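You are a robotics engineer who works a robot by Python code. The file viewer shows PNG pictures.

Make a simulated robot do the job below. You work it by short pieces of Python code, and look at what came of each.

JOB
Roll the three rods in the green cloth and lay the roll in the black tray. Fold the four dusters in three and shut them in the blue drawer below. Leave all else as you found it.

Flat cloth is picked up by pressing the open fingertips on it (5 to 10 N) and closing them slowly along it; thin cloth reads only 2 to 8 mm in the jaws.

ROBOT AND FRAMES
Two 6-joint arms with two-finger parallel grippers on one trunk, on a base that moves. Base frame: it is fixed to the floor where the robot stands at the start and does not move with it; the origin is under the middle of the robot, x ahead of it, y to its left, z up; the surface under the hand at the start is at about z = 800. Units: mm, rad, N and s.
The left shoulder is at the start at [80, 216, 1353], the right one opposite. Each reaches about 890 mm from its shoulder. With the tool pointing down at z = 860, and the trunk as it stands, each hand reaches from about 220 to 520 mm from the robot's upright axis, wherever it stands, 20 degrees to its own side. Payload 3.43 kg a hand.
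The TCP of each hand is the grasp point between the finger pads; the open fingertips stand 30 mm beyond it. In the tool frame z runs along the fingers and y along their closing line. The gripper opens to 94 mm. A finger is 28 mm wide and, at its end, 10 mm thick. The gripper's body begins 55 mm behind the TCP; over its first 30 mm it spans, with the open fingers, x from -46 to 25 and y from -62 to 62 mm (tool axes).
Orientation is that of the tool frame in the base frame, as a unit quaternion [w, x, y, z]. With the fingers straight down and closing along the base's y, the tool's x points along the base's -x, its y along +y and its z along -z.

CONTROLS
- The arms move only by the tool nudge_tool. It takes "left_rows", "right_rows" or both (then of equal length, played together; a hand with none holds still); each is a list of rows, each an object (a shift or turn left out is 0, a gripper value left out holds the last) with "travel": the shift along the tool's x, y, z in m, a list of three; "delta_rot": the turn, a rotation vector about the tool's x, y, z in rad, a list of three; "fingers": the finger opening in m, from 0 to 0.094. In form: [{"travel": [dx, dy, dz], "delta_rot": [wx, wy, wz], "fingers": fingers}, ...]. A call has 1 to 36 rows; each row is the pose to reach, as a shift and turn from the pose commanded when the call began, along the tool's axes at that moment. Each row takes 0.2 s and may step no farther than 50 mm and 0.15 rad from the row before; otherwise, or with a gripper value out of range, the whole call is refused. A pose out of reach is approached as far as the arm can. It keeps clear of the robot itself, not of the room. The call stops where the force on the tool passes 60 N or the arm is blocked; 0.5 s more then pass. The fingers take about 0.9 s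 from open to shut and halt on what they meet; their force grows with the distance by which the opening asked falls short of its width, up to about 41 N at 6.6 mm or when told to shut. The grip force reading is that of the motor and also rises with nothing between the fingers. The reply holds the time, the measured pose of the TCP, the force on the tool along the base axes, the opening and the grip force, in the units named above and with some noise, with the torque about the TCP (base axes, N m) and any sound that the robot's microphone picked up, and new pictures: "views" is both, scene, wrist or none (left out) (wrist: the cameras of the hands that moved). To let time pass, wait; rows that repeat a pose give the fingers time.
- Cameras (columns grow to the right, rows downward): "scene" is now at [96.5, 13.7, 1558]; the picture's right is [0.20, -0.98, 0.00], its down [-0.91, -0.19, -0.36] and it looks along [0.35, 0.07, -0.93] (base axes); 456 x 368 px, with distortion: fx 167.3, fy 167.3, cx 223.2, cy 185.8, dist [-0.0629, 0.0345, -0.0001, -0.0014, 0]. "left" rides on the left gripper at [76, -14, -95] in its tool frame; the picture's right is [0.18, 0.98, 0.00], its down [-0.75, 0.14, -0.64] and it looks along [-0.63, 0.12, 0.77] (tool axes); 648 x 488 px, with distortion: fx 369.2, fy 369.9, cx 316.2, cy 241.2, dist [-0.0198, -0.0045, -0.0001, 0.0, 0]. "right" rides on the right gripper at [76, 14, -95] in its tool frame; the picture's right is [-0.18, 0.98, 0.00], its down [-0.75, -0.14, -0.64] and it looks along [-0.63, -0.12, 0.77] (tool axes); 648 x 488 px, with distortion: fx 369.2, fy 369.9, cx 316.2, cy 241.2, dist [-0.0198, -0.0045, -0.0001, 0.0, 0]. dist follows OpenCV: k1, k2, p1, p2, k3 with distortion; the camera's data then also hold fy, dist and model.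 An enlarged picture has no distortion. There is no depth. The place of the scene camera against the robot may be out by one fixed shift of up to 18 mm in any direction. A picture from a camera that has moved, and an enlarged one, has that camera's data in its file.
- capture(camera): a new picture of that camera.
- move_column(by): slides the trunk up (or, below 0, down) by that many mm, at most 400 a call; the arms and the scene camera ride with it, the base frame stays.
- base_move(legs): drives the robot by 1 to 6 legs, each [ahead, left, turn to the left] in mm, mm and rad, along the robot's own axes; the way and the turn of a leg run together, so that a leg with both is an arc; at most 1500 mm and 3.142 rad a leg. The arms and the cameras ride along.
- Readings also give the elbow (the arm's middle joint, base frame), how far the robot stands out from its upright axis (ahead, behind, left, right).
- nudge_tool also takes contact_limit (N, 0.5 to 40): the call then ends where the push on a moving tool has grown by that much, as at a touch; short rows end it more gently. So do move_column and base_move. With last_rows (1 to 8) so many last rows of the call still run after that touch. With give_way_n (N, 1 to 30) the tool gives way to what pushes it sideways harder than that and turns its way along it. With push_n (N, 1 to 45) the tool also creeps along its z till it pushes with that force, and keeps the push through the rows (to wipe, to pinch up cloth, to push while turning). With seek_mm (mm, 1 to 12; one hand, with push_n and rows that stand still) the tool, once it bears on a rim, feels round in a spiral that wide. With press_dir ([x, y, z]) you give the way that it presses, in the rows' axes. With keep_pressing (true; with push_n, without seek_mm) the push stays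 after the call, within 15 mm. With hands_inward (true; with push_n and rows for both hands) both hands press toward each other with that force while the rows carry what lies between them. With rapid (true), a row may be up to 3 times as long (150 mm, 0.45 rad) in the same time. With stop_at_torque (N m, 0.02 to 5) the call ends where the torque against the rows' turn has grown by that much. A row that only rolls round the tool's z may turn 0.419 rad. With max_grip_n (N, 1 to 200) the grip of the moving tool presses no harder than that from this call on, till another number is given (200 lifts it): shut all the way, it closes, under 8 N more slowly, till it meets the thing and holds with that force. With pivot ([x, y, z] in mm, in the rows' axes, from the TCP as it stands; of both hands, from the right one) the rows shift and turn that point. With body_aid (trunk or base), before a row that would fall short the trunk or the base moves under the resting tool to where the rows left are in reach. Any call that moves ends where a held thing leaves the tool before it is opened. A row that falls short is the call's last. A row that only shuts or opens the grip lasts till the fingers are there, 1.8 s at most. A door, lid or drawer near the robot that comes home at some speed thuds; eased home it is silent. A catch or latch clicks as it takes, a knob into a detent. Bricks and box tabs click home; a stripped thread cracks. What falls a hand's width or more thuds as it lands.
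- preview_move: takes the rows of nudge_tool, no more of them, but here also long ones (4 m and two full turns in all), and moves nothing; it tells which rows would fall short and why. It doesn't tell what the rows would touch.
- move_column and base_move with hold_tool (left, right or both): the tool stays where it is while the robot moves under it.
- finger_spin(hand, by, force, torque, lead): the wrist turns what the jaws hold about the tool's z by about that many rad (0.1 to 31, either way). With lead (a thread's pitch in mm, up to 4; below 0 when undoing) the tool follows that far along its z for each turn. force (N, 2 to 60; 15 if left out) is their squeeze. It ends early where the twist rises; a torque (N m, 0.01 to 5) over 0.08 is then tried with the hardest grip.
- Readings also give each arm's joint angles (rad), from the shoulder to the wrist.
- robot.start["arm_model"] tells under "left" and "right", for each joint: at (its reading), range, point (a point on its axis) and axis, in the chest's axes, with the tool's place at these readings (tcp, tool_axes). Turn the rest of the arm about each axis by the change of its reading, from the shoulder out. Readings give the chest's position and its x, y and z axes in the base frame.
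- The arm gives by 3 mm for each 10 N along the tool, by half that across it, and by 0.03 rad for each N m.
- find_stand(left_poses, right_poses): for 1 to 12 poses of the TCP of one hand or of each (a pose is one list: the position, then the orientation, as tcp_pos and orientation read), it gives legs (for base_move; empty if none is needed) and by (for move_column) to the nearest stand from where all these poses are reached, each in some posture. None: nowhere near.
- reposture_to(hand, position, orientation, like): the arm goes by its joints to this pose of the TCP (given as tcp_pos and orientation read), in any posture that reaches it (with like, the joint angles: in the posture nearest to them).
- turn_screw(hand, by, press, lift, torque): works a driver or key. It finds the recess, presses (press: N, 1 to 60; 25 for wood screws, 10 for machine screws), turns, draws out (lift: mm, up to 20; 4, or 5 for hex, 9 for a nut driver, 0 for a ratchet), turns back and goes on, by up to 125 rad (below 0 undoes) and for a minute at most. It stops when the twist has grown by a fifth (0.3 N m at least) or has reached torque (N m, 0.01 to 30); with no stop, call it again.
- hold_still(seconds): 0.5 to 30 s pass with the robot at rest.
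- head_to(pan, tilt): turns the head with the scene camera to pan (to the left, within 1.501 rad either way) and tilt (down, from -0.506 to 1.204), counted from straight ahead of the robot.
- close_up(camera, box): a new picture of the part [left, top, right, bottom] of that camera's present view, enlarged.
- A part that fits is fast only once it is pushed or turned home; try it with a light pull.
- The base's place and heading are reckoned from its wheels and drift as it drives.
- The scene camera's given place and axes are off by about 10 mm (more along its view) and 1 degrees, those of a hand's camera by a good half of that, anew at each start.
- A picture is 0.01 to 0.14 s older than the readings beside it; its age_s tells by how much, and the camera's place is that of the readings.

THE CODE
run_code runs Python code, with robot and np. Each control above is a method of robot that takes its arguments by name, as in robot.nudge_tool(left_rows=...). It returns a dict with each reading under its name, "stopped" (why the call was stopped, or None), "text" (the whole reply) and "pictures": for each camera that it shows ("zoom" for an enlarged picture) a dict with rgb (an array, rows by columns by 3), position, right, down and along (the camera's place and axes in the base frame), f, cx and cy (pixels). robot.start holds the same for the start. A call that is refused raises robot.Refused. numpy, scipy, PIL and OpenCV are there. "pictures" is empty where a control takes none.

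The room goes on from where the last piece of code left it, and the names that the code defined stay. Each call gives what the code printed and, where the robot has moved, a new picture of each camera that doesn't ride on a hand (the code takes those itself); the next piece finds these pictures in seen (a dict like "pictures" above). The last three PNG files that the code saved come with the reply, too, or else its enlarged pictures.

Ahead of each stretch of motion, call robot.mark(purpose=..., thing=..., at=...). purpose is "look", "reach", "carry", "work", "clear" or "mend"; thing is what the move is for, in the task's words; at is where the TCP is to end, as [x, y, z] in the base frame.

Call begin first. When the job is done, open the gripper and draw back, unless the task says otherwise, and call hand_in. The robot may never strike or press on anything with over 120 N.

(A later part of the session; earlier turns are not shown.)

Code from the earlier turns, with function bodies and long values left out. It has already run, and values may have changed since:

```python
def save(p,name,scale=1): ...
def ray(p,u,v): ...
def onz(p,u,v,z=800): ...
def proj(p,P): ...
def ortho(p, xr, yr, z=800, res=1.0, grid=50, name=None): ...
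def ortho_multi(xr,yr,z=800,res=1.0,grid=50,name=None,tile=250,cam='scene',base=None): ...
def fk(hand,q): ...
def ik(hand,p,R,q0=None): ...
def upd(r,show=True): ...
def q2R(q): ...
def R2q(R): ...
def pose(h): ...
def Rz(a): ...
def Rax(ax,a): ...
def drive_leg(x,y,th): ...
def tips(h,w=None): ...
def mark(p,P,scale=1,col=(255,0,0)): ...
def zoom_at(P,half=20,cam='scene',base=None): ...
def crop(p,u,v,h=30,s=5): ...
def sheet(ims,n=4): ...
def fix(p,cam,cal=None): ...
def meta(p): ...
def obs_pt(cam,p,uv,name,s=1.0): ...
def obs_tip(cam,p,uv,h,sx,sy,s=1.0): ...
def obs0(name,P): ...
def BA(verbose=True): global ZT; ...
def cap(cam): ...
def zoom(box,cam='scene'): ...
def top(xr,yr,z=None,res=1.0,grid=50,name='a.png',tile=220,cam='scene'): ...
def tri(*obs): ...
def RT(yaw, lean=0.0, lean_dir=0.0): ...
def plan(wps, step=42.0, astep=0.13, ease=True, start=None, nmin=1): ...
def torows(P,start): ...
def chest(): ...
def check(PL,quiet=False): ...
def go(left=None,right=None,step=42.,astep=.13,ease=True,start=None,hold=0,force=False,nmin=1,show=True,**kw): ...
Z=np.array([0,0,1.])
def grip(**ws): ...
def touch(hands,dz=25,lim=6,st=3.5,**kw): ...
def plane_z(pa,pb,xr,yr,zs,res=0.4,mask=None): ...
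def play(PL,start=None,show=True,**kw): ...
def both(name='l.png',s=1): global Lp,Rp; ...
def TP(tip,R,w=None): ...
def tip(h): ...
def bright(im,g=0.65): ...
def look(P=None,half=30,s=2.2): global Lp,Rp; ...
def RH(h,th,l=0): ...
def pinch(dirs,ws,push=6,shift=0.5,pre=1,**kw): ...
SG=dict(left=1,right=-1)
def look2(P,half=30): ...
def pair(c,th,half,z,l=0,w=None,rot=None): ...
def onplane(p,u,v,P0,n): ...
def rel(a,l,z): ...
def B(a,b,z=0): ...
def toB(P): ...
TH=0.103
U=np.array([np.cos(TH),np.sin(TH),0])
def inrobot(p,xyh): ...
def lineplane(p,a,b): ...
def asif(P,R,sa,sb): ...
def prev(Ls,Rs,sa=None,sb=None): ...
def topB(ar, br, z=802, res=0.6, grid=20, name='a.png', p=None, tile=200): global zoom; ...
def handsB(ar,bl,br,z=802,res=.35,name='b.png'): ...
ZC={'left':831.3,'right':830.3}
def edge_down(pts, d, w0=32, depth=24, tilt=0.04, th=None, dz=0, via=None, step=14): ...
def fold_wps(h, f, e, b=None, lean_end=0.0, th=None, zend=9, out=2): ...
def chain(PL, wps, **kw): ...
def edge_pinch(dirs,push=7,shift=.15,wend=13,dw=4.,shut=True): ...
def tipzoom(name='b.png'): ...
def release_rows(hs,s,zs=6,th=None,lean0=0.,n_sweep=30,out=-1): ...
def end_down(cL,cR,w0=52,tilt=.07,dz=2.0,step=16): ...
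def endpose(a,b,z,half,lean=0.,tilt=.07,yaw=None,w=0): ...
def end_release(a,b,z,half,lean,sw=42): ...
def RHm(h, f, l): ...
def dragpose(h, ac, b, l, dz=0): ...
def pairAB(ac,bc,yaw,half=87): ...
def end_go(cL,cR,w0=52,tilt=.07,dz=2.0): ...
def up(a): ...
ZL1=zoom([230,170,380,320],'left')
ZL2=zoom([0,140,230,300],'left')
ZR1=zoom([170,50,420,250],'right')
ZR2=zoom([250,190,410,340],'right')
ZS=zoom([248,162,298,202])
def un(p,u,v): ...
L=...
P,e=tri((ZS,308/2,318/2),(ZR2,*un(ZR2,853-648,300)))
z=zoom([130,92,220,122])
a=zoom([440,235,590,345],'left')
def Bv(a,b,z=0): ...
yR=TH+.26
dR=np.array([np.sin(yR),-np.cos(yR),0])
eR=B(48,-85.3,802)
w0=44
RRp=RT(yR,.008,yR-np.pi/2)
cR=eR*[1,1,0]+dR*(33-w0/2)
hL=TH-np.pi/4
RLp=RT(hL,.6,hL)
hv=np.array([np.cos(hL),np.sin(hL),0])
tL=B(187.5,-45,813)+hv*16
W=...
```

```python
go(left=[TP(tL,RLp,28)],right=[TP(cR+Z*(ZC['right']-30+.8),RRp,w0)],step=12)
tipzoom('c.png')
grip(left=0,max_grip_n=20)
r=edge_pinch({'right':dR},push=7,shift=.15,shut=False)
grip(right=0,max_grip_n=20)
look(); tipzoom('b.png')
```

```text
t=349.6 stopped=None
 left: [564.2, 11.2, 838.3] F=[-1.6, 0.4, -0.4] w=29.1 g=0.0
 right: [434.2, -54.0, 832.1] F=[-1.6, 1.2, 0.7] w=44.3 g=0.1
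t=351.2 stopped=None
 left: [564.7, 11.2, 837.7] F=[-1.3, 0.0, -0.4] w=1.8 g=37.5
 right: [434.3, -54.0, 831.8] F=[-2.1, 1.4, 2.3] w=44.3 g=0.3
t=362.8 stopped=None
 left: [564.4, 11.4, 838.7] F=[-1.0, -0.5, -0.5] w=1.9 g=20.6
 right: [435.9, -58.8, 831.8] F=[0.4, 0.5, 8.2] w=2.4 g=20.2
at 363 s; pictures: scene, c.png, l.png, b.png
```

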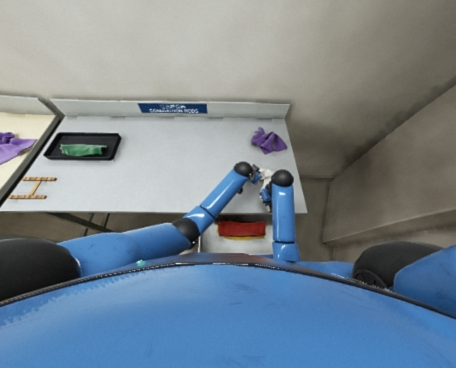

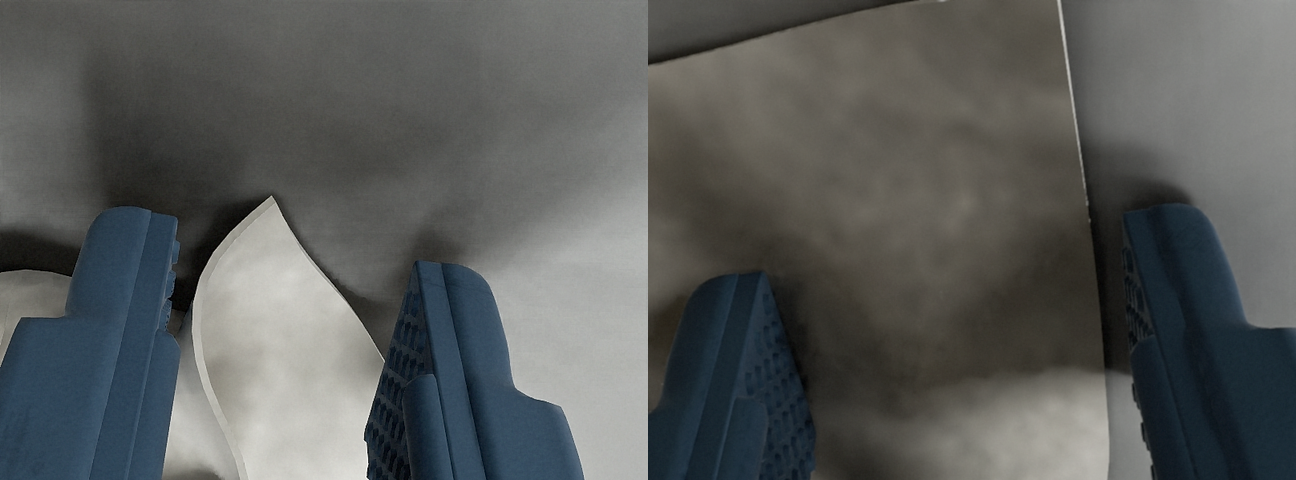

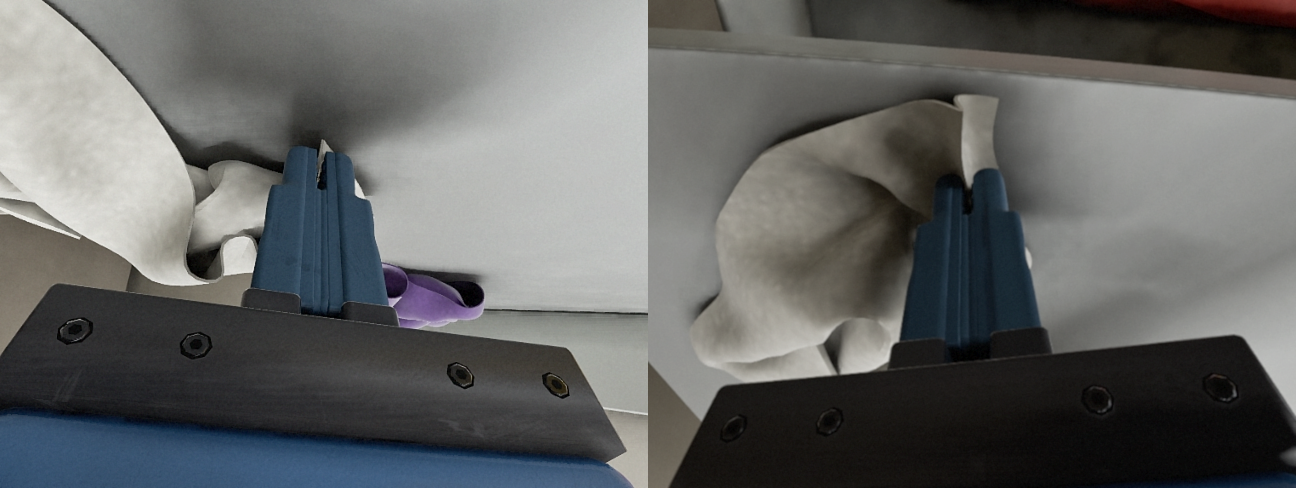

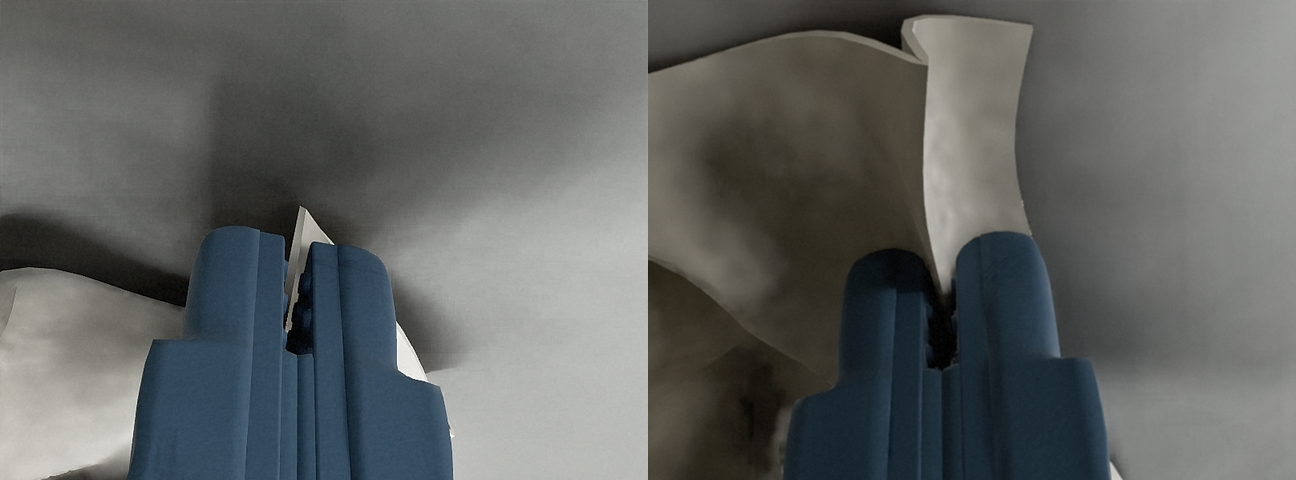

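```python
def RL2(h,yaw,l,out=0.):
    # closing along 'yaw'; leaning forward by l along yaw; fingers also pointing outward by 'out'
    R=RT(yaw-SG[h]*np.pi/2,out,yaw+SG[h]*np.pi/2)
    return Rax([np.sin(yaw),-np.cos(yaw),0],l)@R
W={'left':[TP(B(192,-15,865),RT(hL-.15,.58,hL+.1),0),TP(B(215,125,950),RL2('left',TH+.25,.65,-.15),0),TP(B(250,235,1060),RL2('left',TH,.95,0),0)],
   'right':[TP(B(68,-100,862),RT(yR+.3,.2,TH+.1),0),TP(B(160,-45,950),RL2('right',TH-.35,.55,0),0),TP(B(250,35,1060),RL2('right',TH,.95,0),0)]}
PL=plan(W,step=35); print(len(PL['left']),check(PL))
print(prev([w[:2] for w in W['left']],[w[:2] for w in W['right']]))
for a,z,l in((250,1200,1.2),(330,1200,1.2),(400,1200,1.2),(330,1200,1.0),(330,1200,1.4)):
    print(a,z,l,prev([w[:2] for w in W['left']]+[TP(B(a,295,z),RL2('left',TH,l))[:2]],[w[:2] for w in W['right']]+[TP(B(a,-25,z),RL2('right',TH,l))[:2]]))
```

```text
15 True
every row is in reach
250 1200 1.2 every row is in reach
330 1200 1.2 every row is in reach
400 1200 1.2 every row is in reach
330 1200 1.0 every row is in reach
330 1200 1.4 every row is in reach
at 363 s; pictures: scene
```

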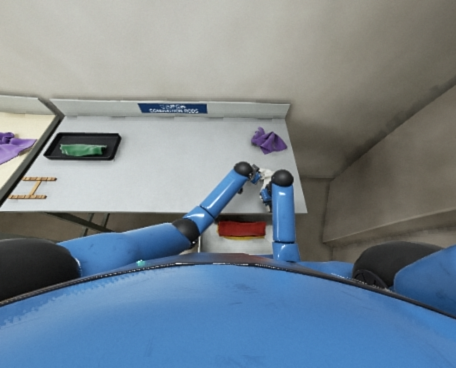

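```python
robot.mark(purpose="work", thing="white duster", at=[float(x) for x in W['left'][-1][0]])
play(PL)
look(); z=zoom([165,100,285,205]); save(z['rgb'],'a.png',2)
```

```text
t=366.3 stopped=None
 left: [575.4, 293.3, 1076.1] F=[-1.8, -0.8, -1.3] w=1.9 g=20.5
 right: [593.8, 93.5, 1074.6] F=[-0.5, 0.3, -2.0] w=2.4 g=19.5
at 368 s; pictures: scene, l.png, a.png
```

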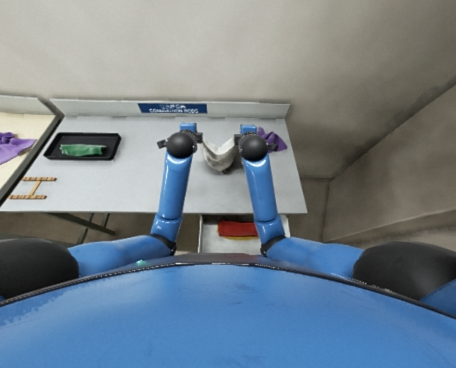

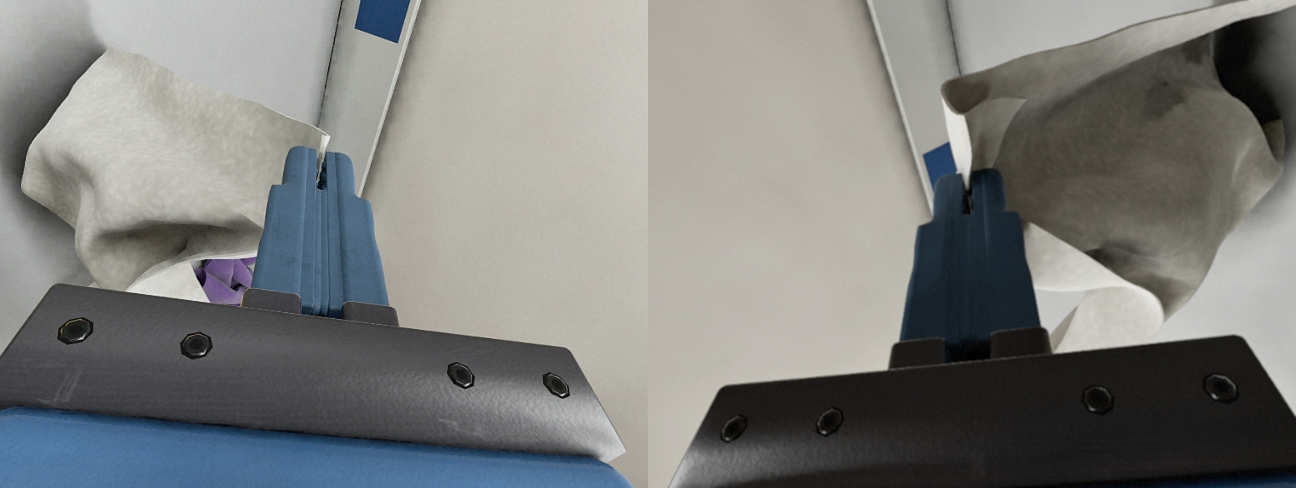

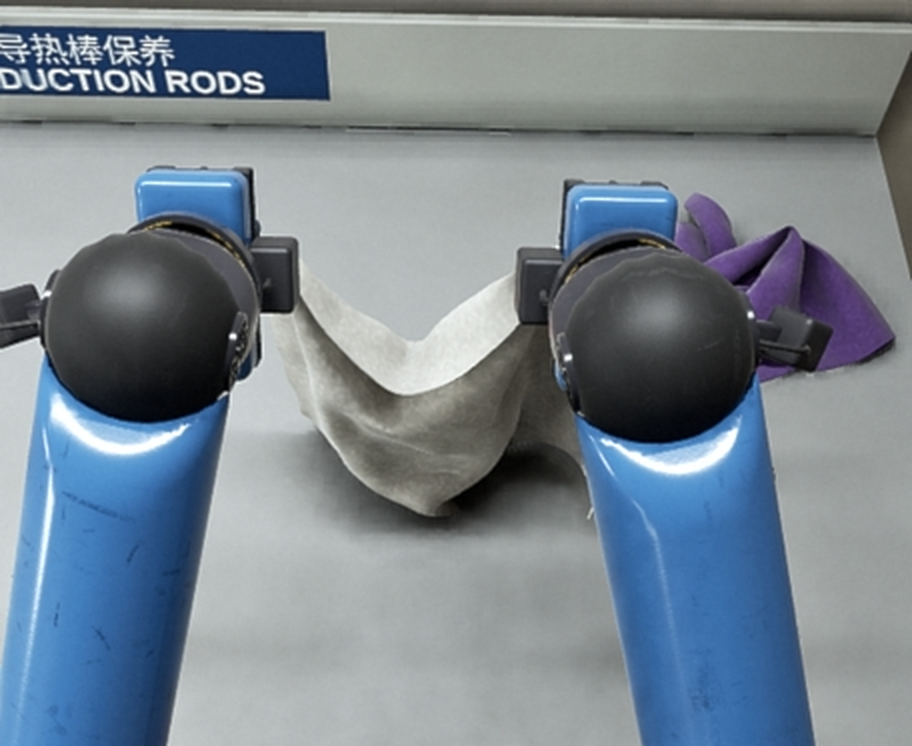

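```python
for q in [(412,342),(350,308),(302,265),(470,297),(515,272),(430,517),(302,415),(592,517)]:
    o,d=ray(z,q[0]/2,q[1]/2); out=[]
    for a in (220,250,280):
        t=((B(a,0,0)-o)@U)/(d@U); out.append(toB(o+d*t).round())
    print(q,out)
```

```text
(412, 342) [array([ 220.,  134., 1011.]), array([250., 135., 976.]), array([280., 136., 940.])]
(350, 308) [array([ 220.,  170., 1040.]), array([ 250.,  173., 1007.]), array([280., 176., 973.])]
(302, 265) [array([ 220.,  195., 1074.]), array([ 250.,  200., 1043.]), array([ 280.,  204., 1012.])]
(470, 297) [array([ 220.,  101., 1051.]), array([ 250.,  100., 1018.]), array([280.,  98., 985.])]
(515, 272) [array([ 220.,   77., 1071.]), array([ 250.,   74., 1040.]), array([ 280.,   71., 1008.])]
(430, 517) [array([220., 122., 812.]), array([250., 122., 764.]), array([280., 122., 716.])]
(302, 415) [array([220., 208., 937.]), array([250., 213., 897.]), array([280., 218., 857.])]
(592, 517) [array([220.,  -0., 815.]), array([250.,  -8., 767.]), array([280., -16., 719.])]
at 368 s; pictures: none, as the robot has not moved
```

```python
def hang(a,b,z,half,l,out=0): return {h:TP(B(a,b+SG[h]*half,z),RL2(h,TH,l,out),0) for h in('left','right')}
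def gos(S,**kw): return go(left=[s['left'] for s in S],right=[s['right'] for s in S],**kw)
gos([hang(280,140,1150,135,1.15)],step=28)
look(); z=zoom([160,80,290,205]); save(z['rgb'],'a.png',2)
```

```text
t=371.4 stopped=None
 left: [596.8, 335.7, 1162.6] F=[-1.2, -1.2, -1.8] w=1.9 g=21.5
 right: [624.6, 66.0, 1162.0] F=[-0.8, 0.1, -3.0] w=2.4 g=19.5
at 373 s; pictures: scene, l.png, a.png
```

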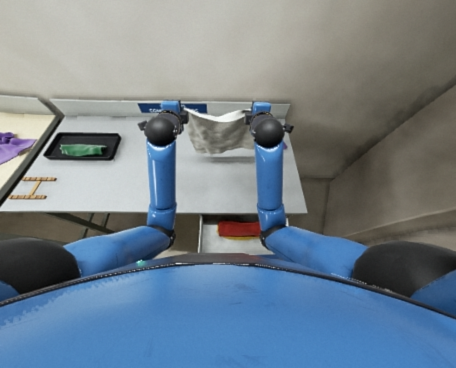

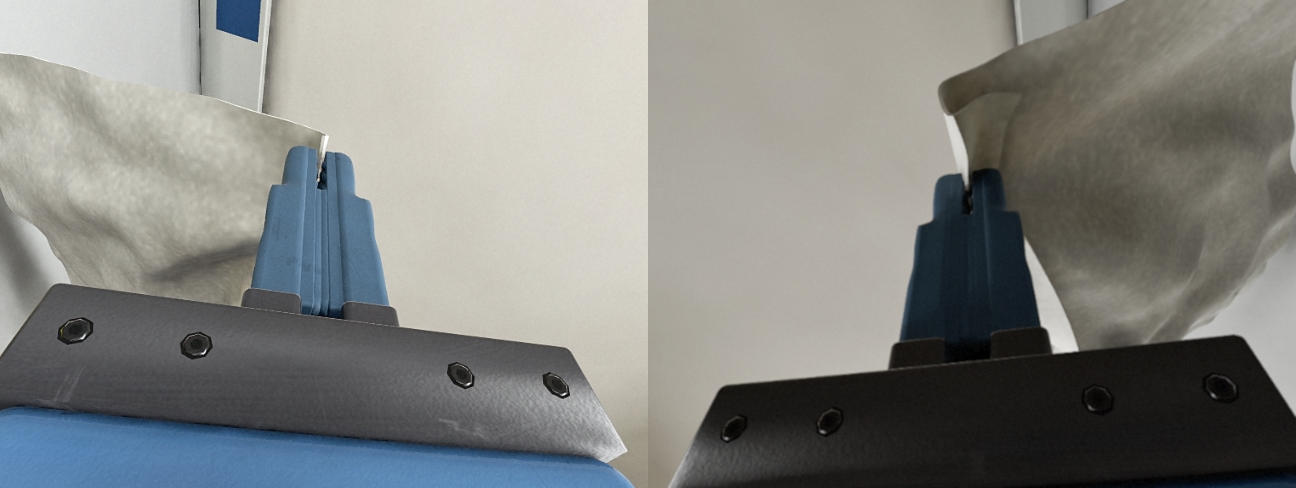

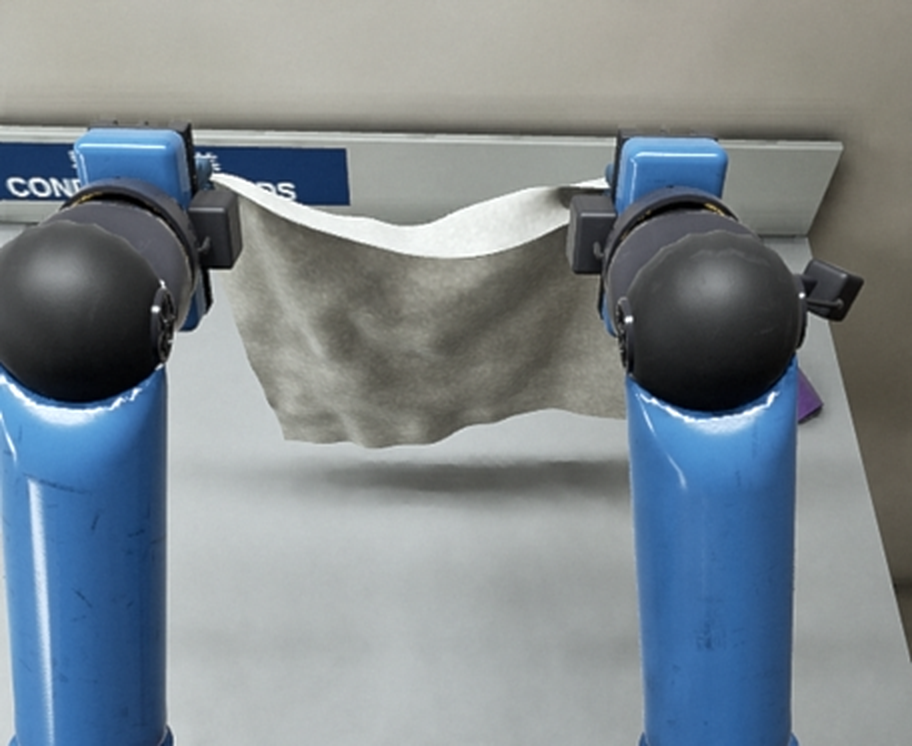

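```python
for q in [(213,174),(300,205),(410,226),(500,195),(605,180),(285,439),(380,447),(545,408),(622,418)]:
    o,d=ray(z,q[0]/2,q[1]/2); out=[]
    for a in (260,280,300):
        t=((B(a,0,0)-o)@U)/(d@U); out.append(toB(o+d*t).round())
    print(q,out)
print(toB(tip('left')),toB(tip('right')))
a=zoom([0,0,400,320],'left'); b=zoom([248,0,648,380],'right'); save(np.hstack([a['rgb'],b['rgb']]),'b.png')
```

```text
(213, 174) [array([ 260.,  256., 1171.]), array([ 280.,  261., 1155.]), array([ 300.,  267., 1140.])]
(300, 205) [array([ 260.,  207., 1150.]), array([ 280.,  210., 1134.]), array([ 300.,  214., 1118.])]
(410, 226) [array([ 260.,  140., 1136.]), array([ 280.,  140., 1119.]), array([ 300.,  141., 1102.])]
(500, 195) [array([ 260.,   85., 1159.]), array([ 280.,   84., 1144.]), array([ 300.,   82., 1128.])]
(605, 180) [array([ 260.,   23., 1171.]), array([ 280.,   19., 1156.]), array([ 300.,   15., 1140.])]
(285, 439) [array([260., 245., 924.]), array([280., 250., 898.]), array([300., 255., 873.])]
(380, 447) [array([260., 168., 915.]), array([280., 170., 889.]), array([300., 171., 864.])]
(545, 408) [array([260.,  37., 966.]), array([280.,  33., 942.]), array([300.,  30., 919.])]
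(622, 418) [array([260., -26., 955.]), array([280., -32., 931.]), array([300., -38., 907.])]
[ 280.4  275.  1150.5] [ 280.2    4.  1149.7]
at 373 s; pictures: b.png
```

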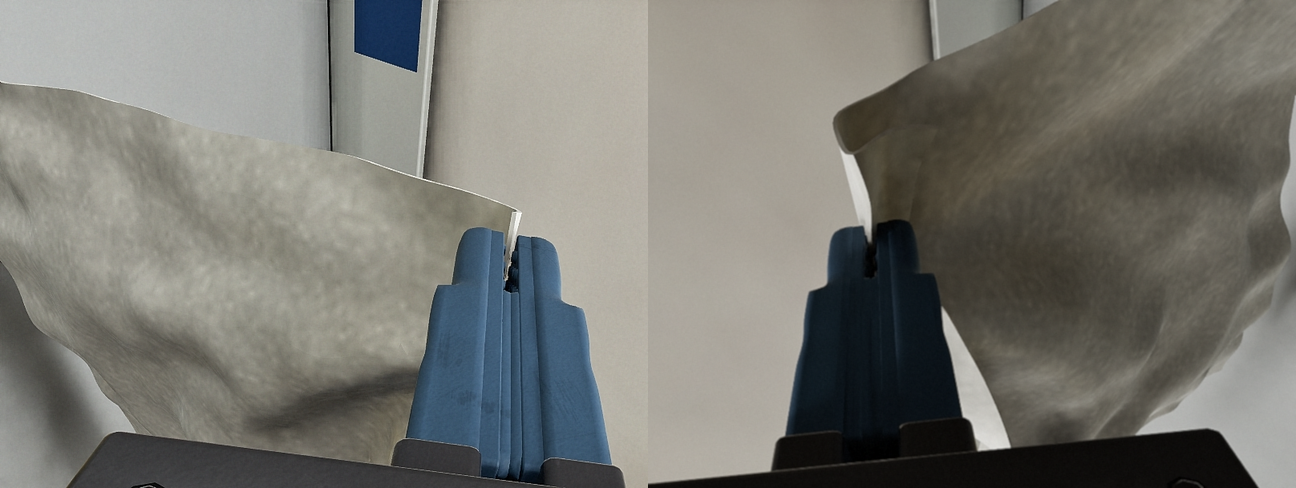

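```python
S=[hang(370,158,1120,139,1.12),hang(415,165,1075,141,1.05),hang(335,165,995,141,.85),hang(225,165,905,141,.55),hang(130,165,848,141,.28),hang(62,165,826,141,.1)]
robot.mark(purpose="work", thing="white duster", at=[float(x) for x in S[-1]['left'][0]])
gos(S,step=26)
look(); a=topB((0,360),(-50,370),z=803,res=.5,grid=20,name='a.png')
```

```text
t=378.4 stopped=None
 left: [399.5, 344.8, 856.4] F=[-0.8, 0.4, -0.5] w=1.9 g=20.9
 right: [428.9, 68.0, 855.8] F=[-1.1, 1.1, -1.7] w=2.4 g=19.8
at 379 s; pictures: scene, l.png, a.png
```

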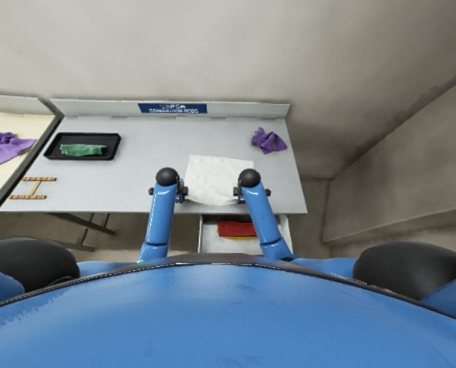

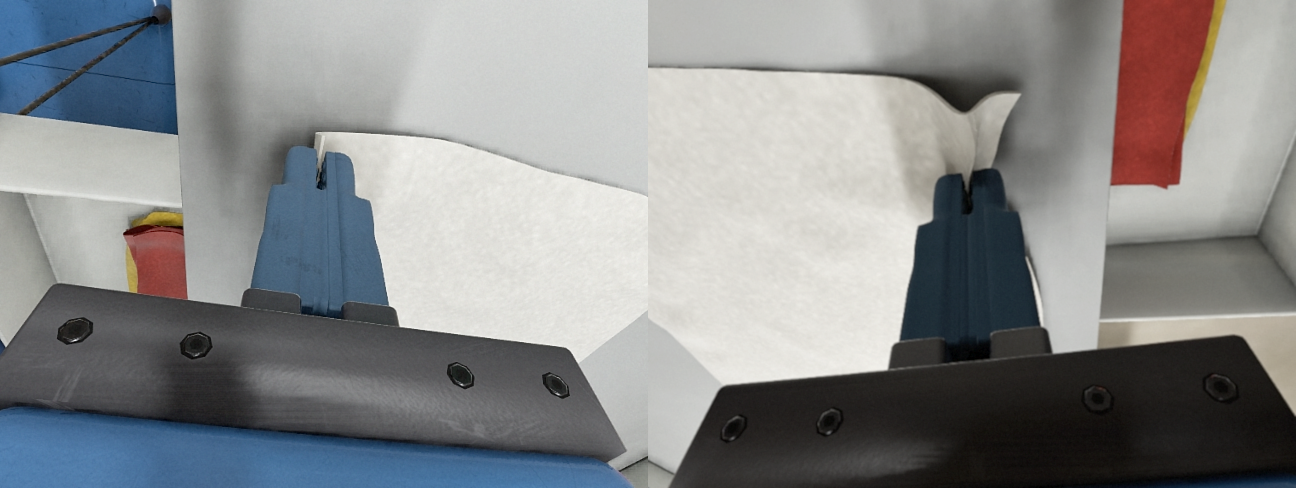

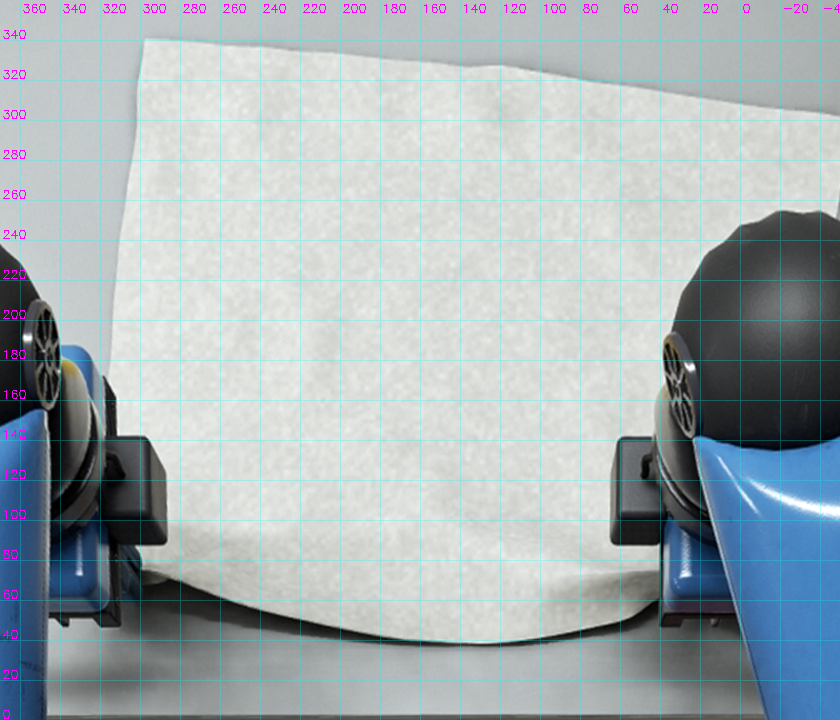

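```python
def arc(h,a0,f,e,b,zend=9,lean_end=0.):
    s=np.sign(e-a0); r=abs(e-f); W=[]
    for k,(ca,cz) in enumerate([(-.85,.45),(-.5,.82),(0,.95),(.55,.75),(.88,.40),(1,None)]):
        z=zend if cz is None else max(cz*r,zend+4); fr=(k+1)/6
        W.append(TP(B(f+s*r*ca,b,802+z),RH(h,TH,lean_end*fr+(.16*np.sin(np.pi*fr)*r/80 if s>0 else 0)),0))
    return W
W={'left':[TP(B(28,300,818),RH('left',TH,.05),0),TP(B(4,299,814),RH('left',TH,.03),0)]+arc('left',4,92,174,301,zend=10),
   'right':[TP(B(46,16,816),RH('right',TH,.05),0),TP(B(35,13,812),RH('right',TH,.03),0)]+arc('right',35,92,147,12,zend=10)}
robot.mark(purpose="work", thing="white duster", at=[float(x) for x in W['left'][-1][0]])
go(**W,step=17)
look(); a=topB((40,320),(-60,360),z=803,res=.5,grid=20,name='a.png'); handsB((70,250),(240,370),(-60,70),res=.28)
print(toB(tip('left')),toB(tip('right')))
```

```text
t=382.7 stopped=None
 left: [515.6, 353.2, 842.5] F=[-1.1, -0.3, 0.8] w=1.9 g=20.9
 right: [518.5, 62.4, 843.8] F=[-0.3, 1.4, 2.2] w=2.4 g=19.2
[174.1 300.9 812.5] [147.1  11.4 813.8]
at 383 s; pictures: scene, l.png, a.png, b.png
```

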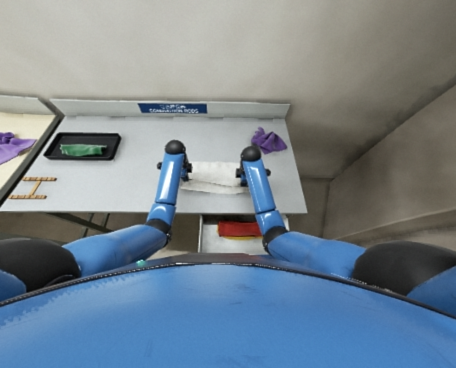

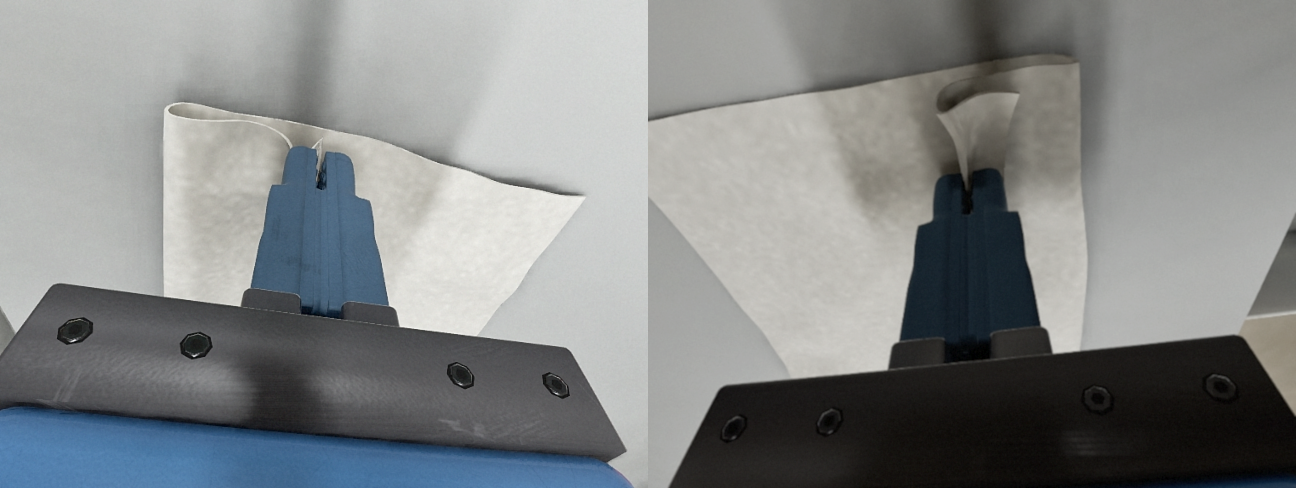

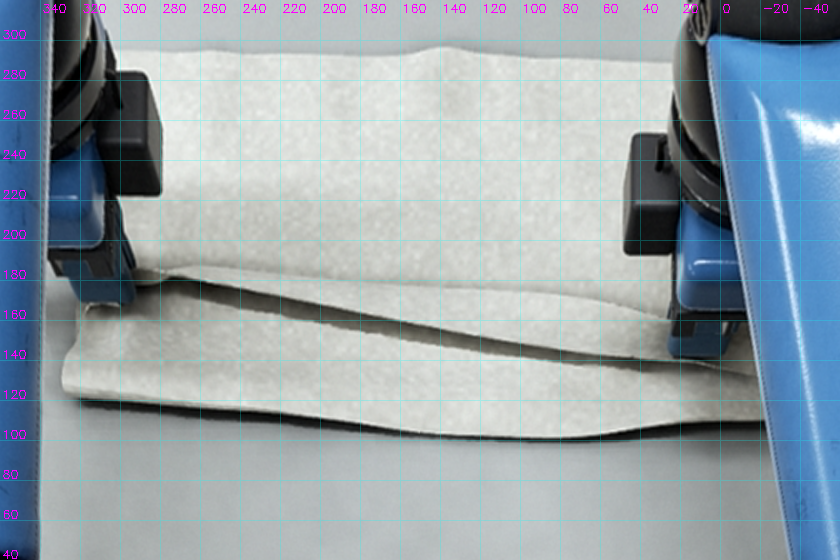

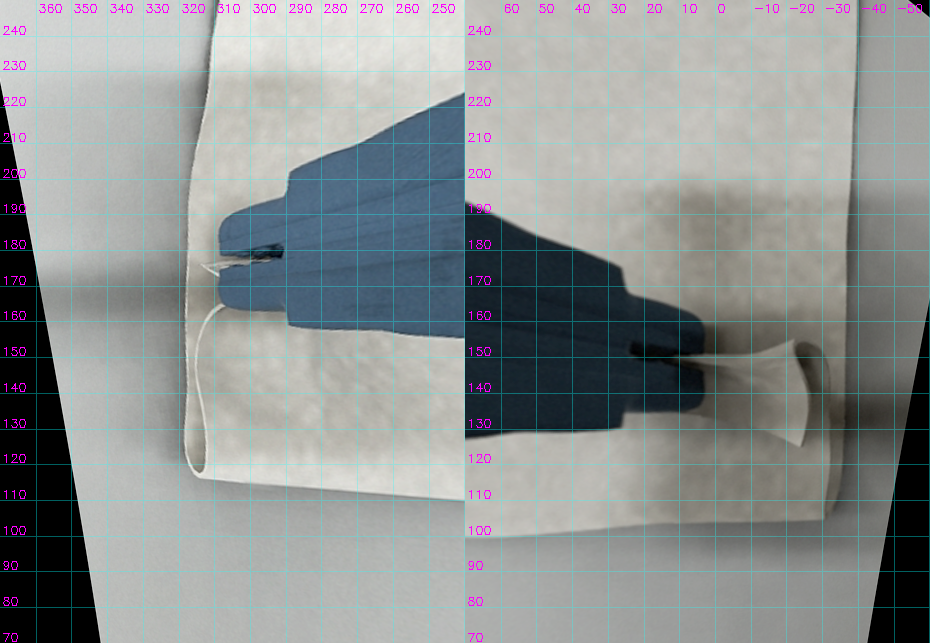

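```python
PL=release_rows(['left'],+1,zs=7,n_sweep=26,out=0); PL.update(release_rows(['right'],+1,zs=7.5,n_sweep=40,out=0))
robot.mark(purpose="clear", thing="white duster", at=[float(x) for x in PL['left'][-1][0]])
print(check(PL)); play(PL)
look(); a=topB((60,320),(-60,360),z=803,res=.5,grid=20,name='a.png'); handsB((90,310),(240,370),(-60,70),res=.28)
print(toB(tip('left')),toB(tip('right')))
```

```text
True
t=385.1 stopped=None
 left: [565.9, 358.6, 854.4] F=[-1.7, 0.0, -0.6] w=38.9 g=0.1
 right: [582.9, 69.3, 853.6] F=[-0.7, 1.4, -1.0] w=39.0 g=0.0
[224.4 301.2 824.4] [211.6  11.6 823.6]
at 385 s; pictures: scene, l.png, a.png, b.png
```

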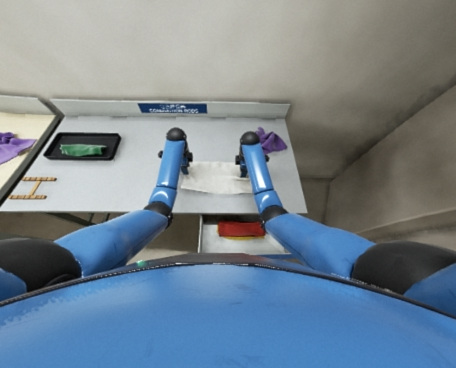

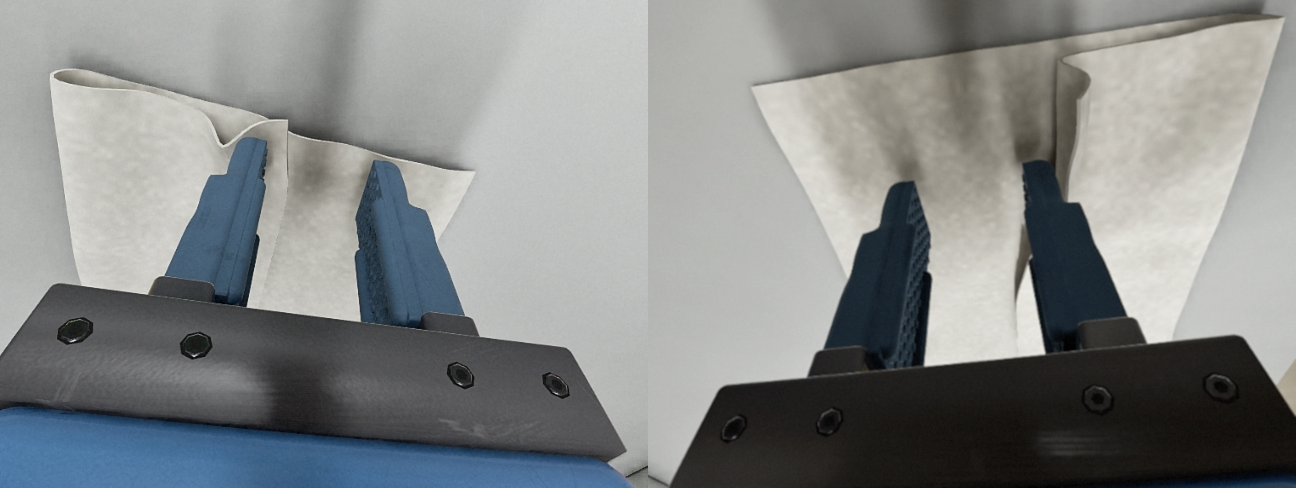

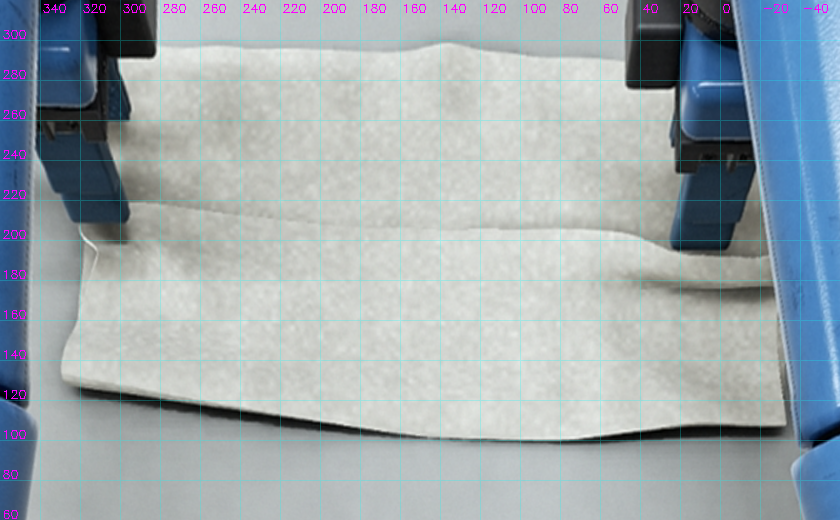

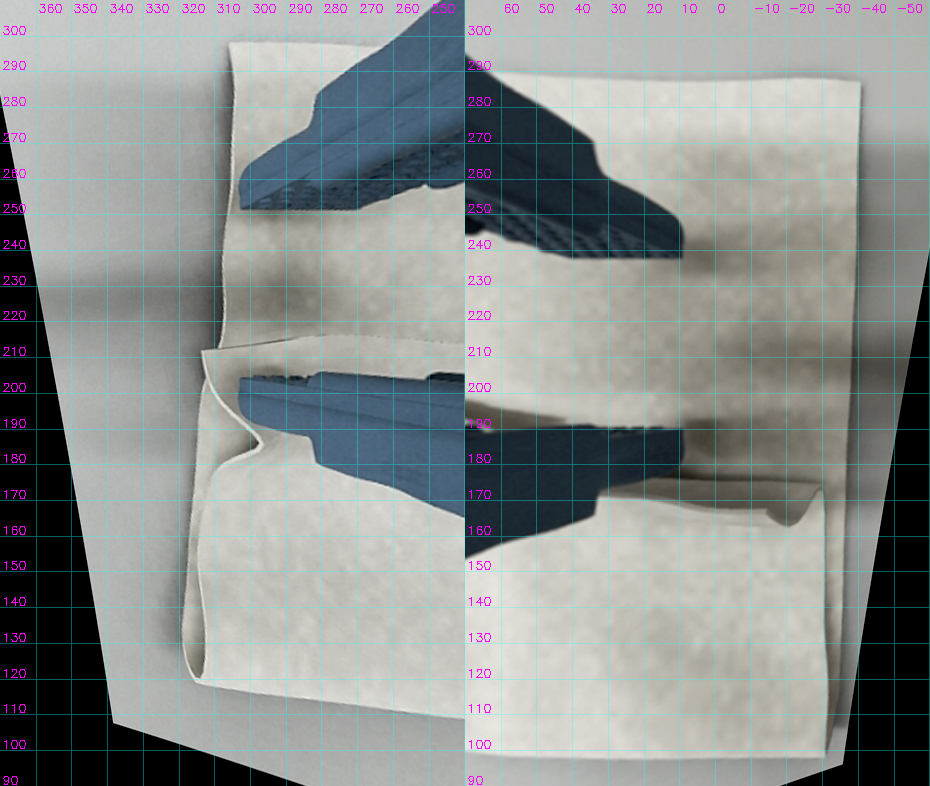

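```python
pts={'left':B(297,256,802),'right':B(288.5,10,802)}
via={h:[TP(pts[h]-U*15+Z*13,RH(h,TH,-.004),41),TP(pts[h]-U*12.5+Z*5,RH(h,TH,-.008),41)] for h in pts}
robot.mark(purpose="reach", thing="white duster", at=[float(x) for x in pts['left']-U*13+Z*30])
edge_down(pts,-U,w0=41,depth=33,tilt=.008,via=via,step=14)
tipzoom('c.png')
r=edge_pinch({'left':-U,'right':-U},push=7,shift=.1)
look(); tipzoom('b.png')
```

```text
t=387.2 stopped=None
 left: [630.0, 319.8, 831.7] F=[-1.5, -0.1, 1.9] w=41.9 g=0.0
 right: [646.8, 74.4, 831.0] F=[-0.6, 0.8, 0.1] w=39.0 g=0.1
t=391.0 stopped=None
 left: [627.3, 319.1, 831.8] F=[-1.6, 0.2, 6.7] w=2.6 g=21.4
 right: [643.7, 74.5, 830.8] F=[-0.2, 2.5, 6.2] w=2.6 g=19.6
at 391 s; pictures: scene, c.png, l.png, b.png
```

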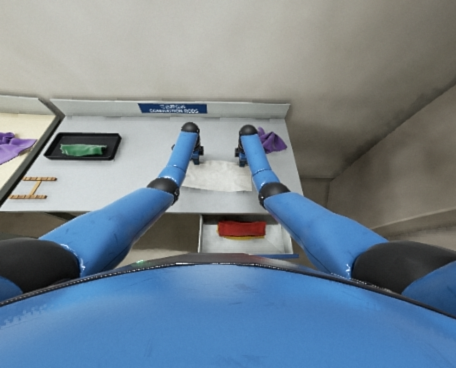

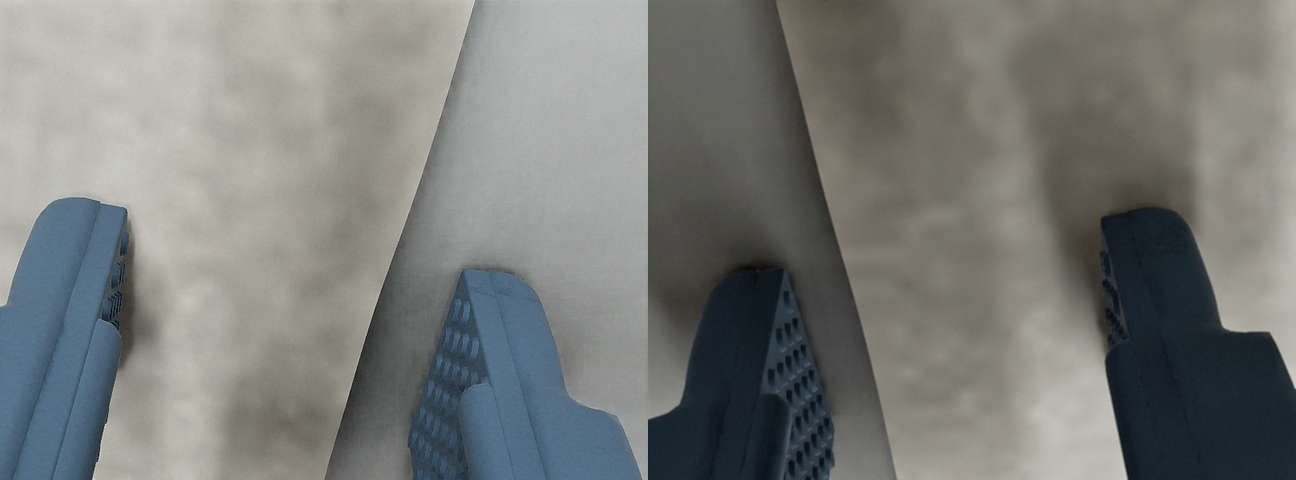

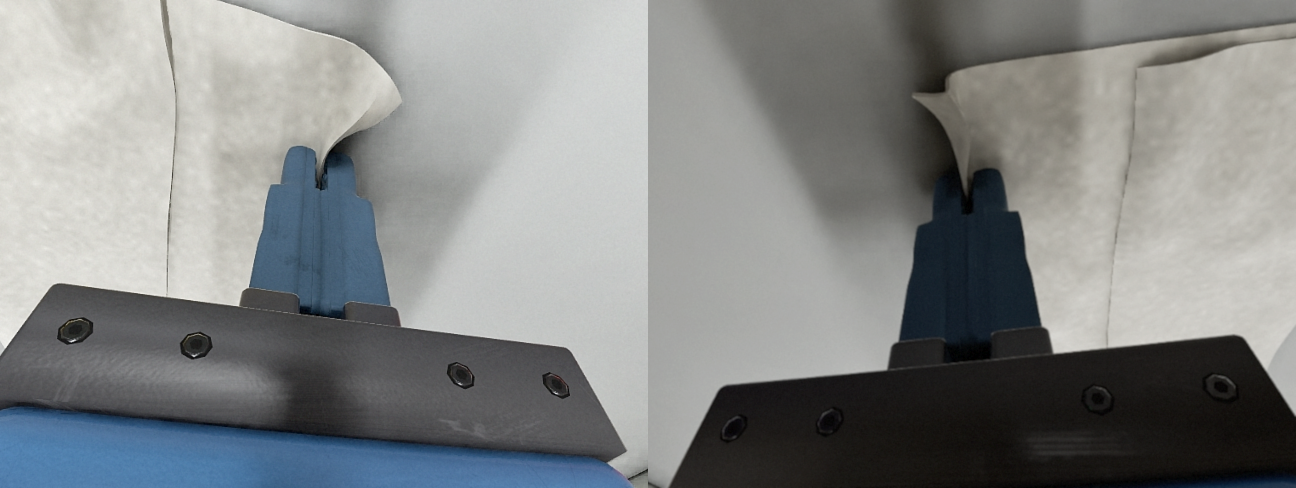

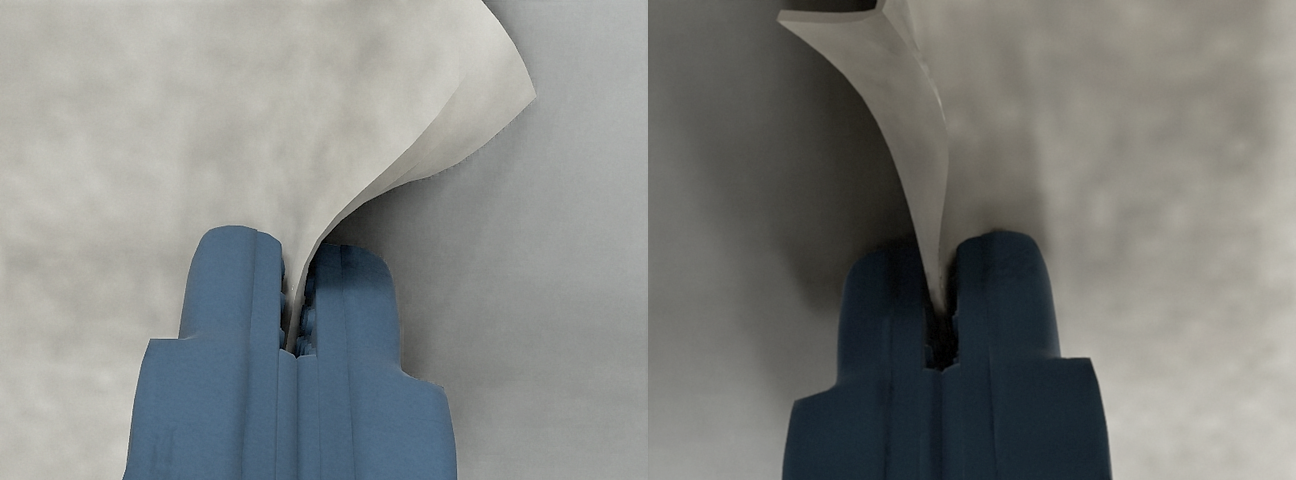

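```python
a=topB((80,340),(-60,360),z=804,res=.5,grid=20,name='a.png'); handsB((120,330),(200,340),(-60,80),res=.3)
print(toB(tip('left')),toB(tip('right')))
```

```text
[281.4 255.6 801.8] [272.5  10.5 800.8]
at 391 s; pictures: a.png, b.png
```

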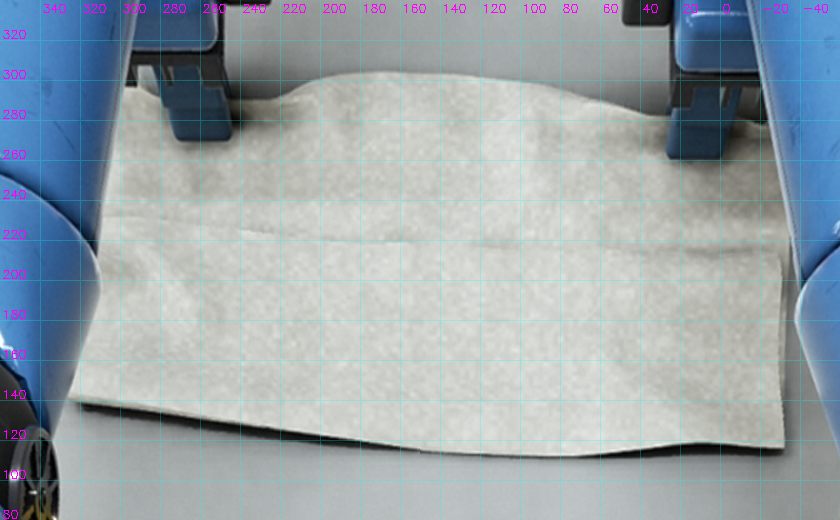

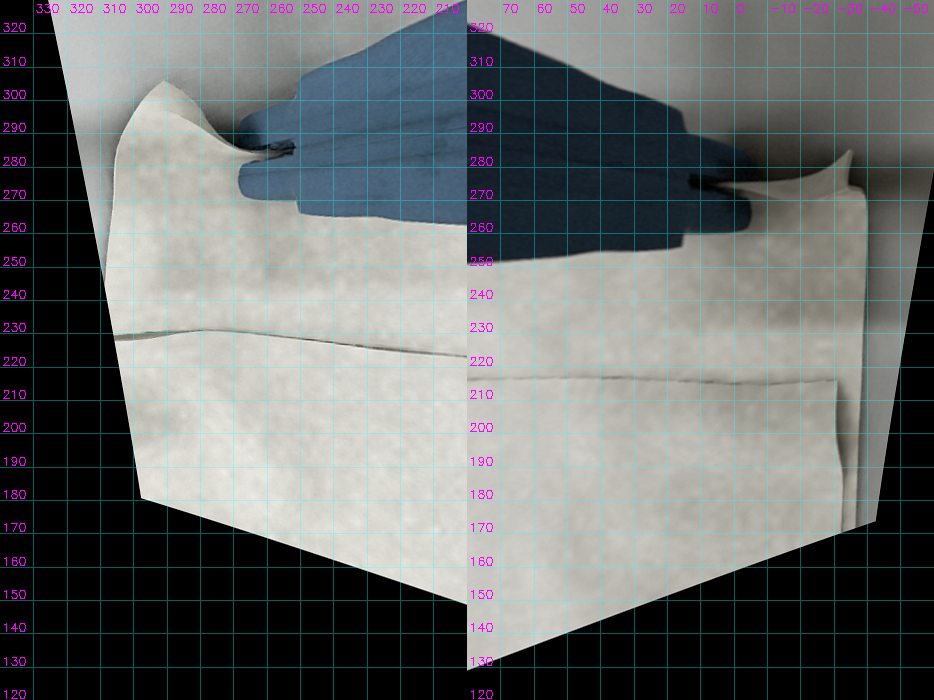

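```python
W={'left':fold_wps('left',229,177,zend=14,out=2,lean_end=.45),'right':fold_wps('right',218,164,zend=14,out=2,lean_end=.45)}
robot.mark(purpose="work", thing="white duster", at=[float(x) for x in W['left'][-1][0]])
go(**W,step=16)
look(); a=topB((80,280),(-60,360),z=806,res=.5,grid=20,name='a.png'); handsB((100,260),(210,350),(-60,80),z=806,res=.28)
print(toB(tip('left')),toB(tip('right')))
```

```text
t=393.9 stopped=None
 left: [509.5, 309.8, 840.0] F=[0.2, -0.4, -1.1] w=2.6 g=21.4
 right: [523.1, 59.9, 839.0] F=[-0.4, 0.0, -2.2] w=2.6 g=20.0
[176.4 258.2 813. ] [164.3   8.4 812. ]
at 394 s; pictures: scene, l.png, a.png, b.png
```

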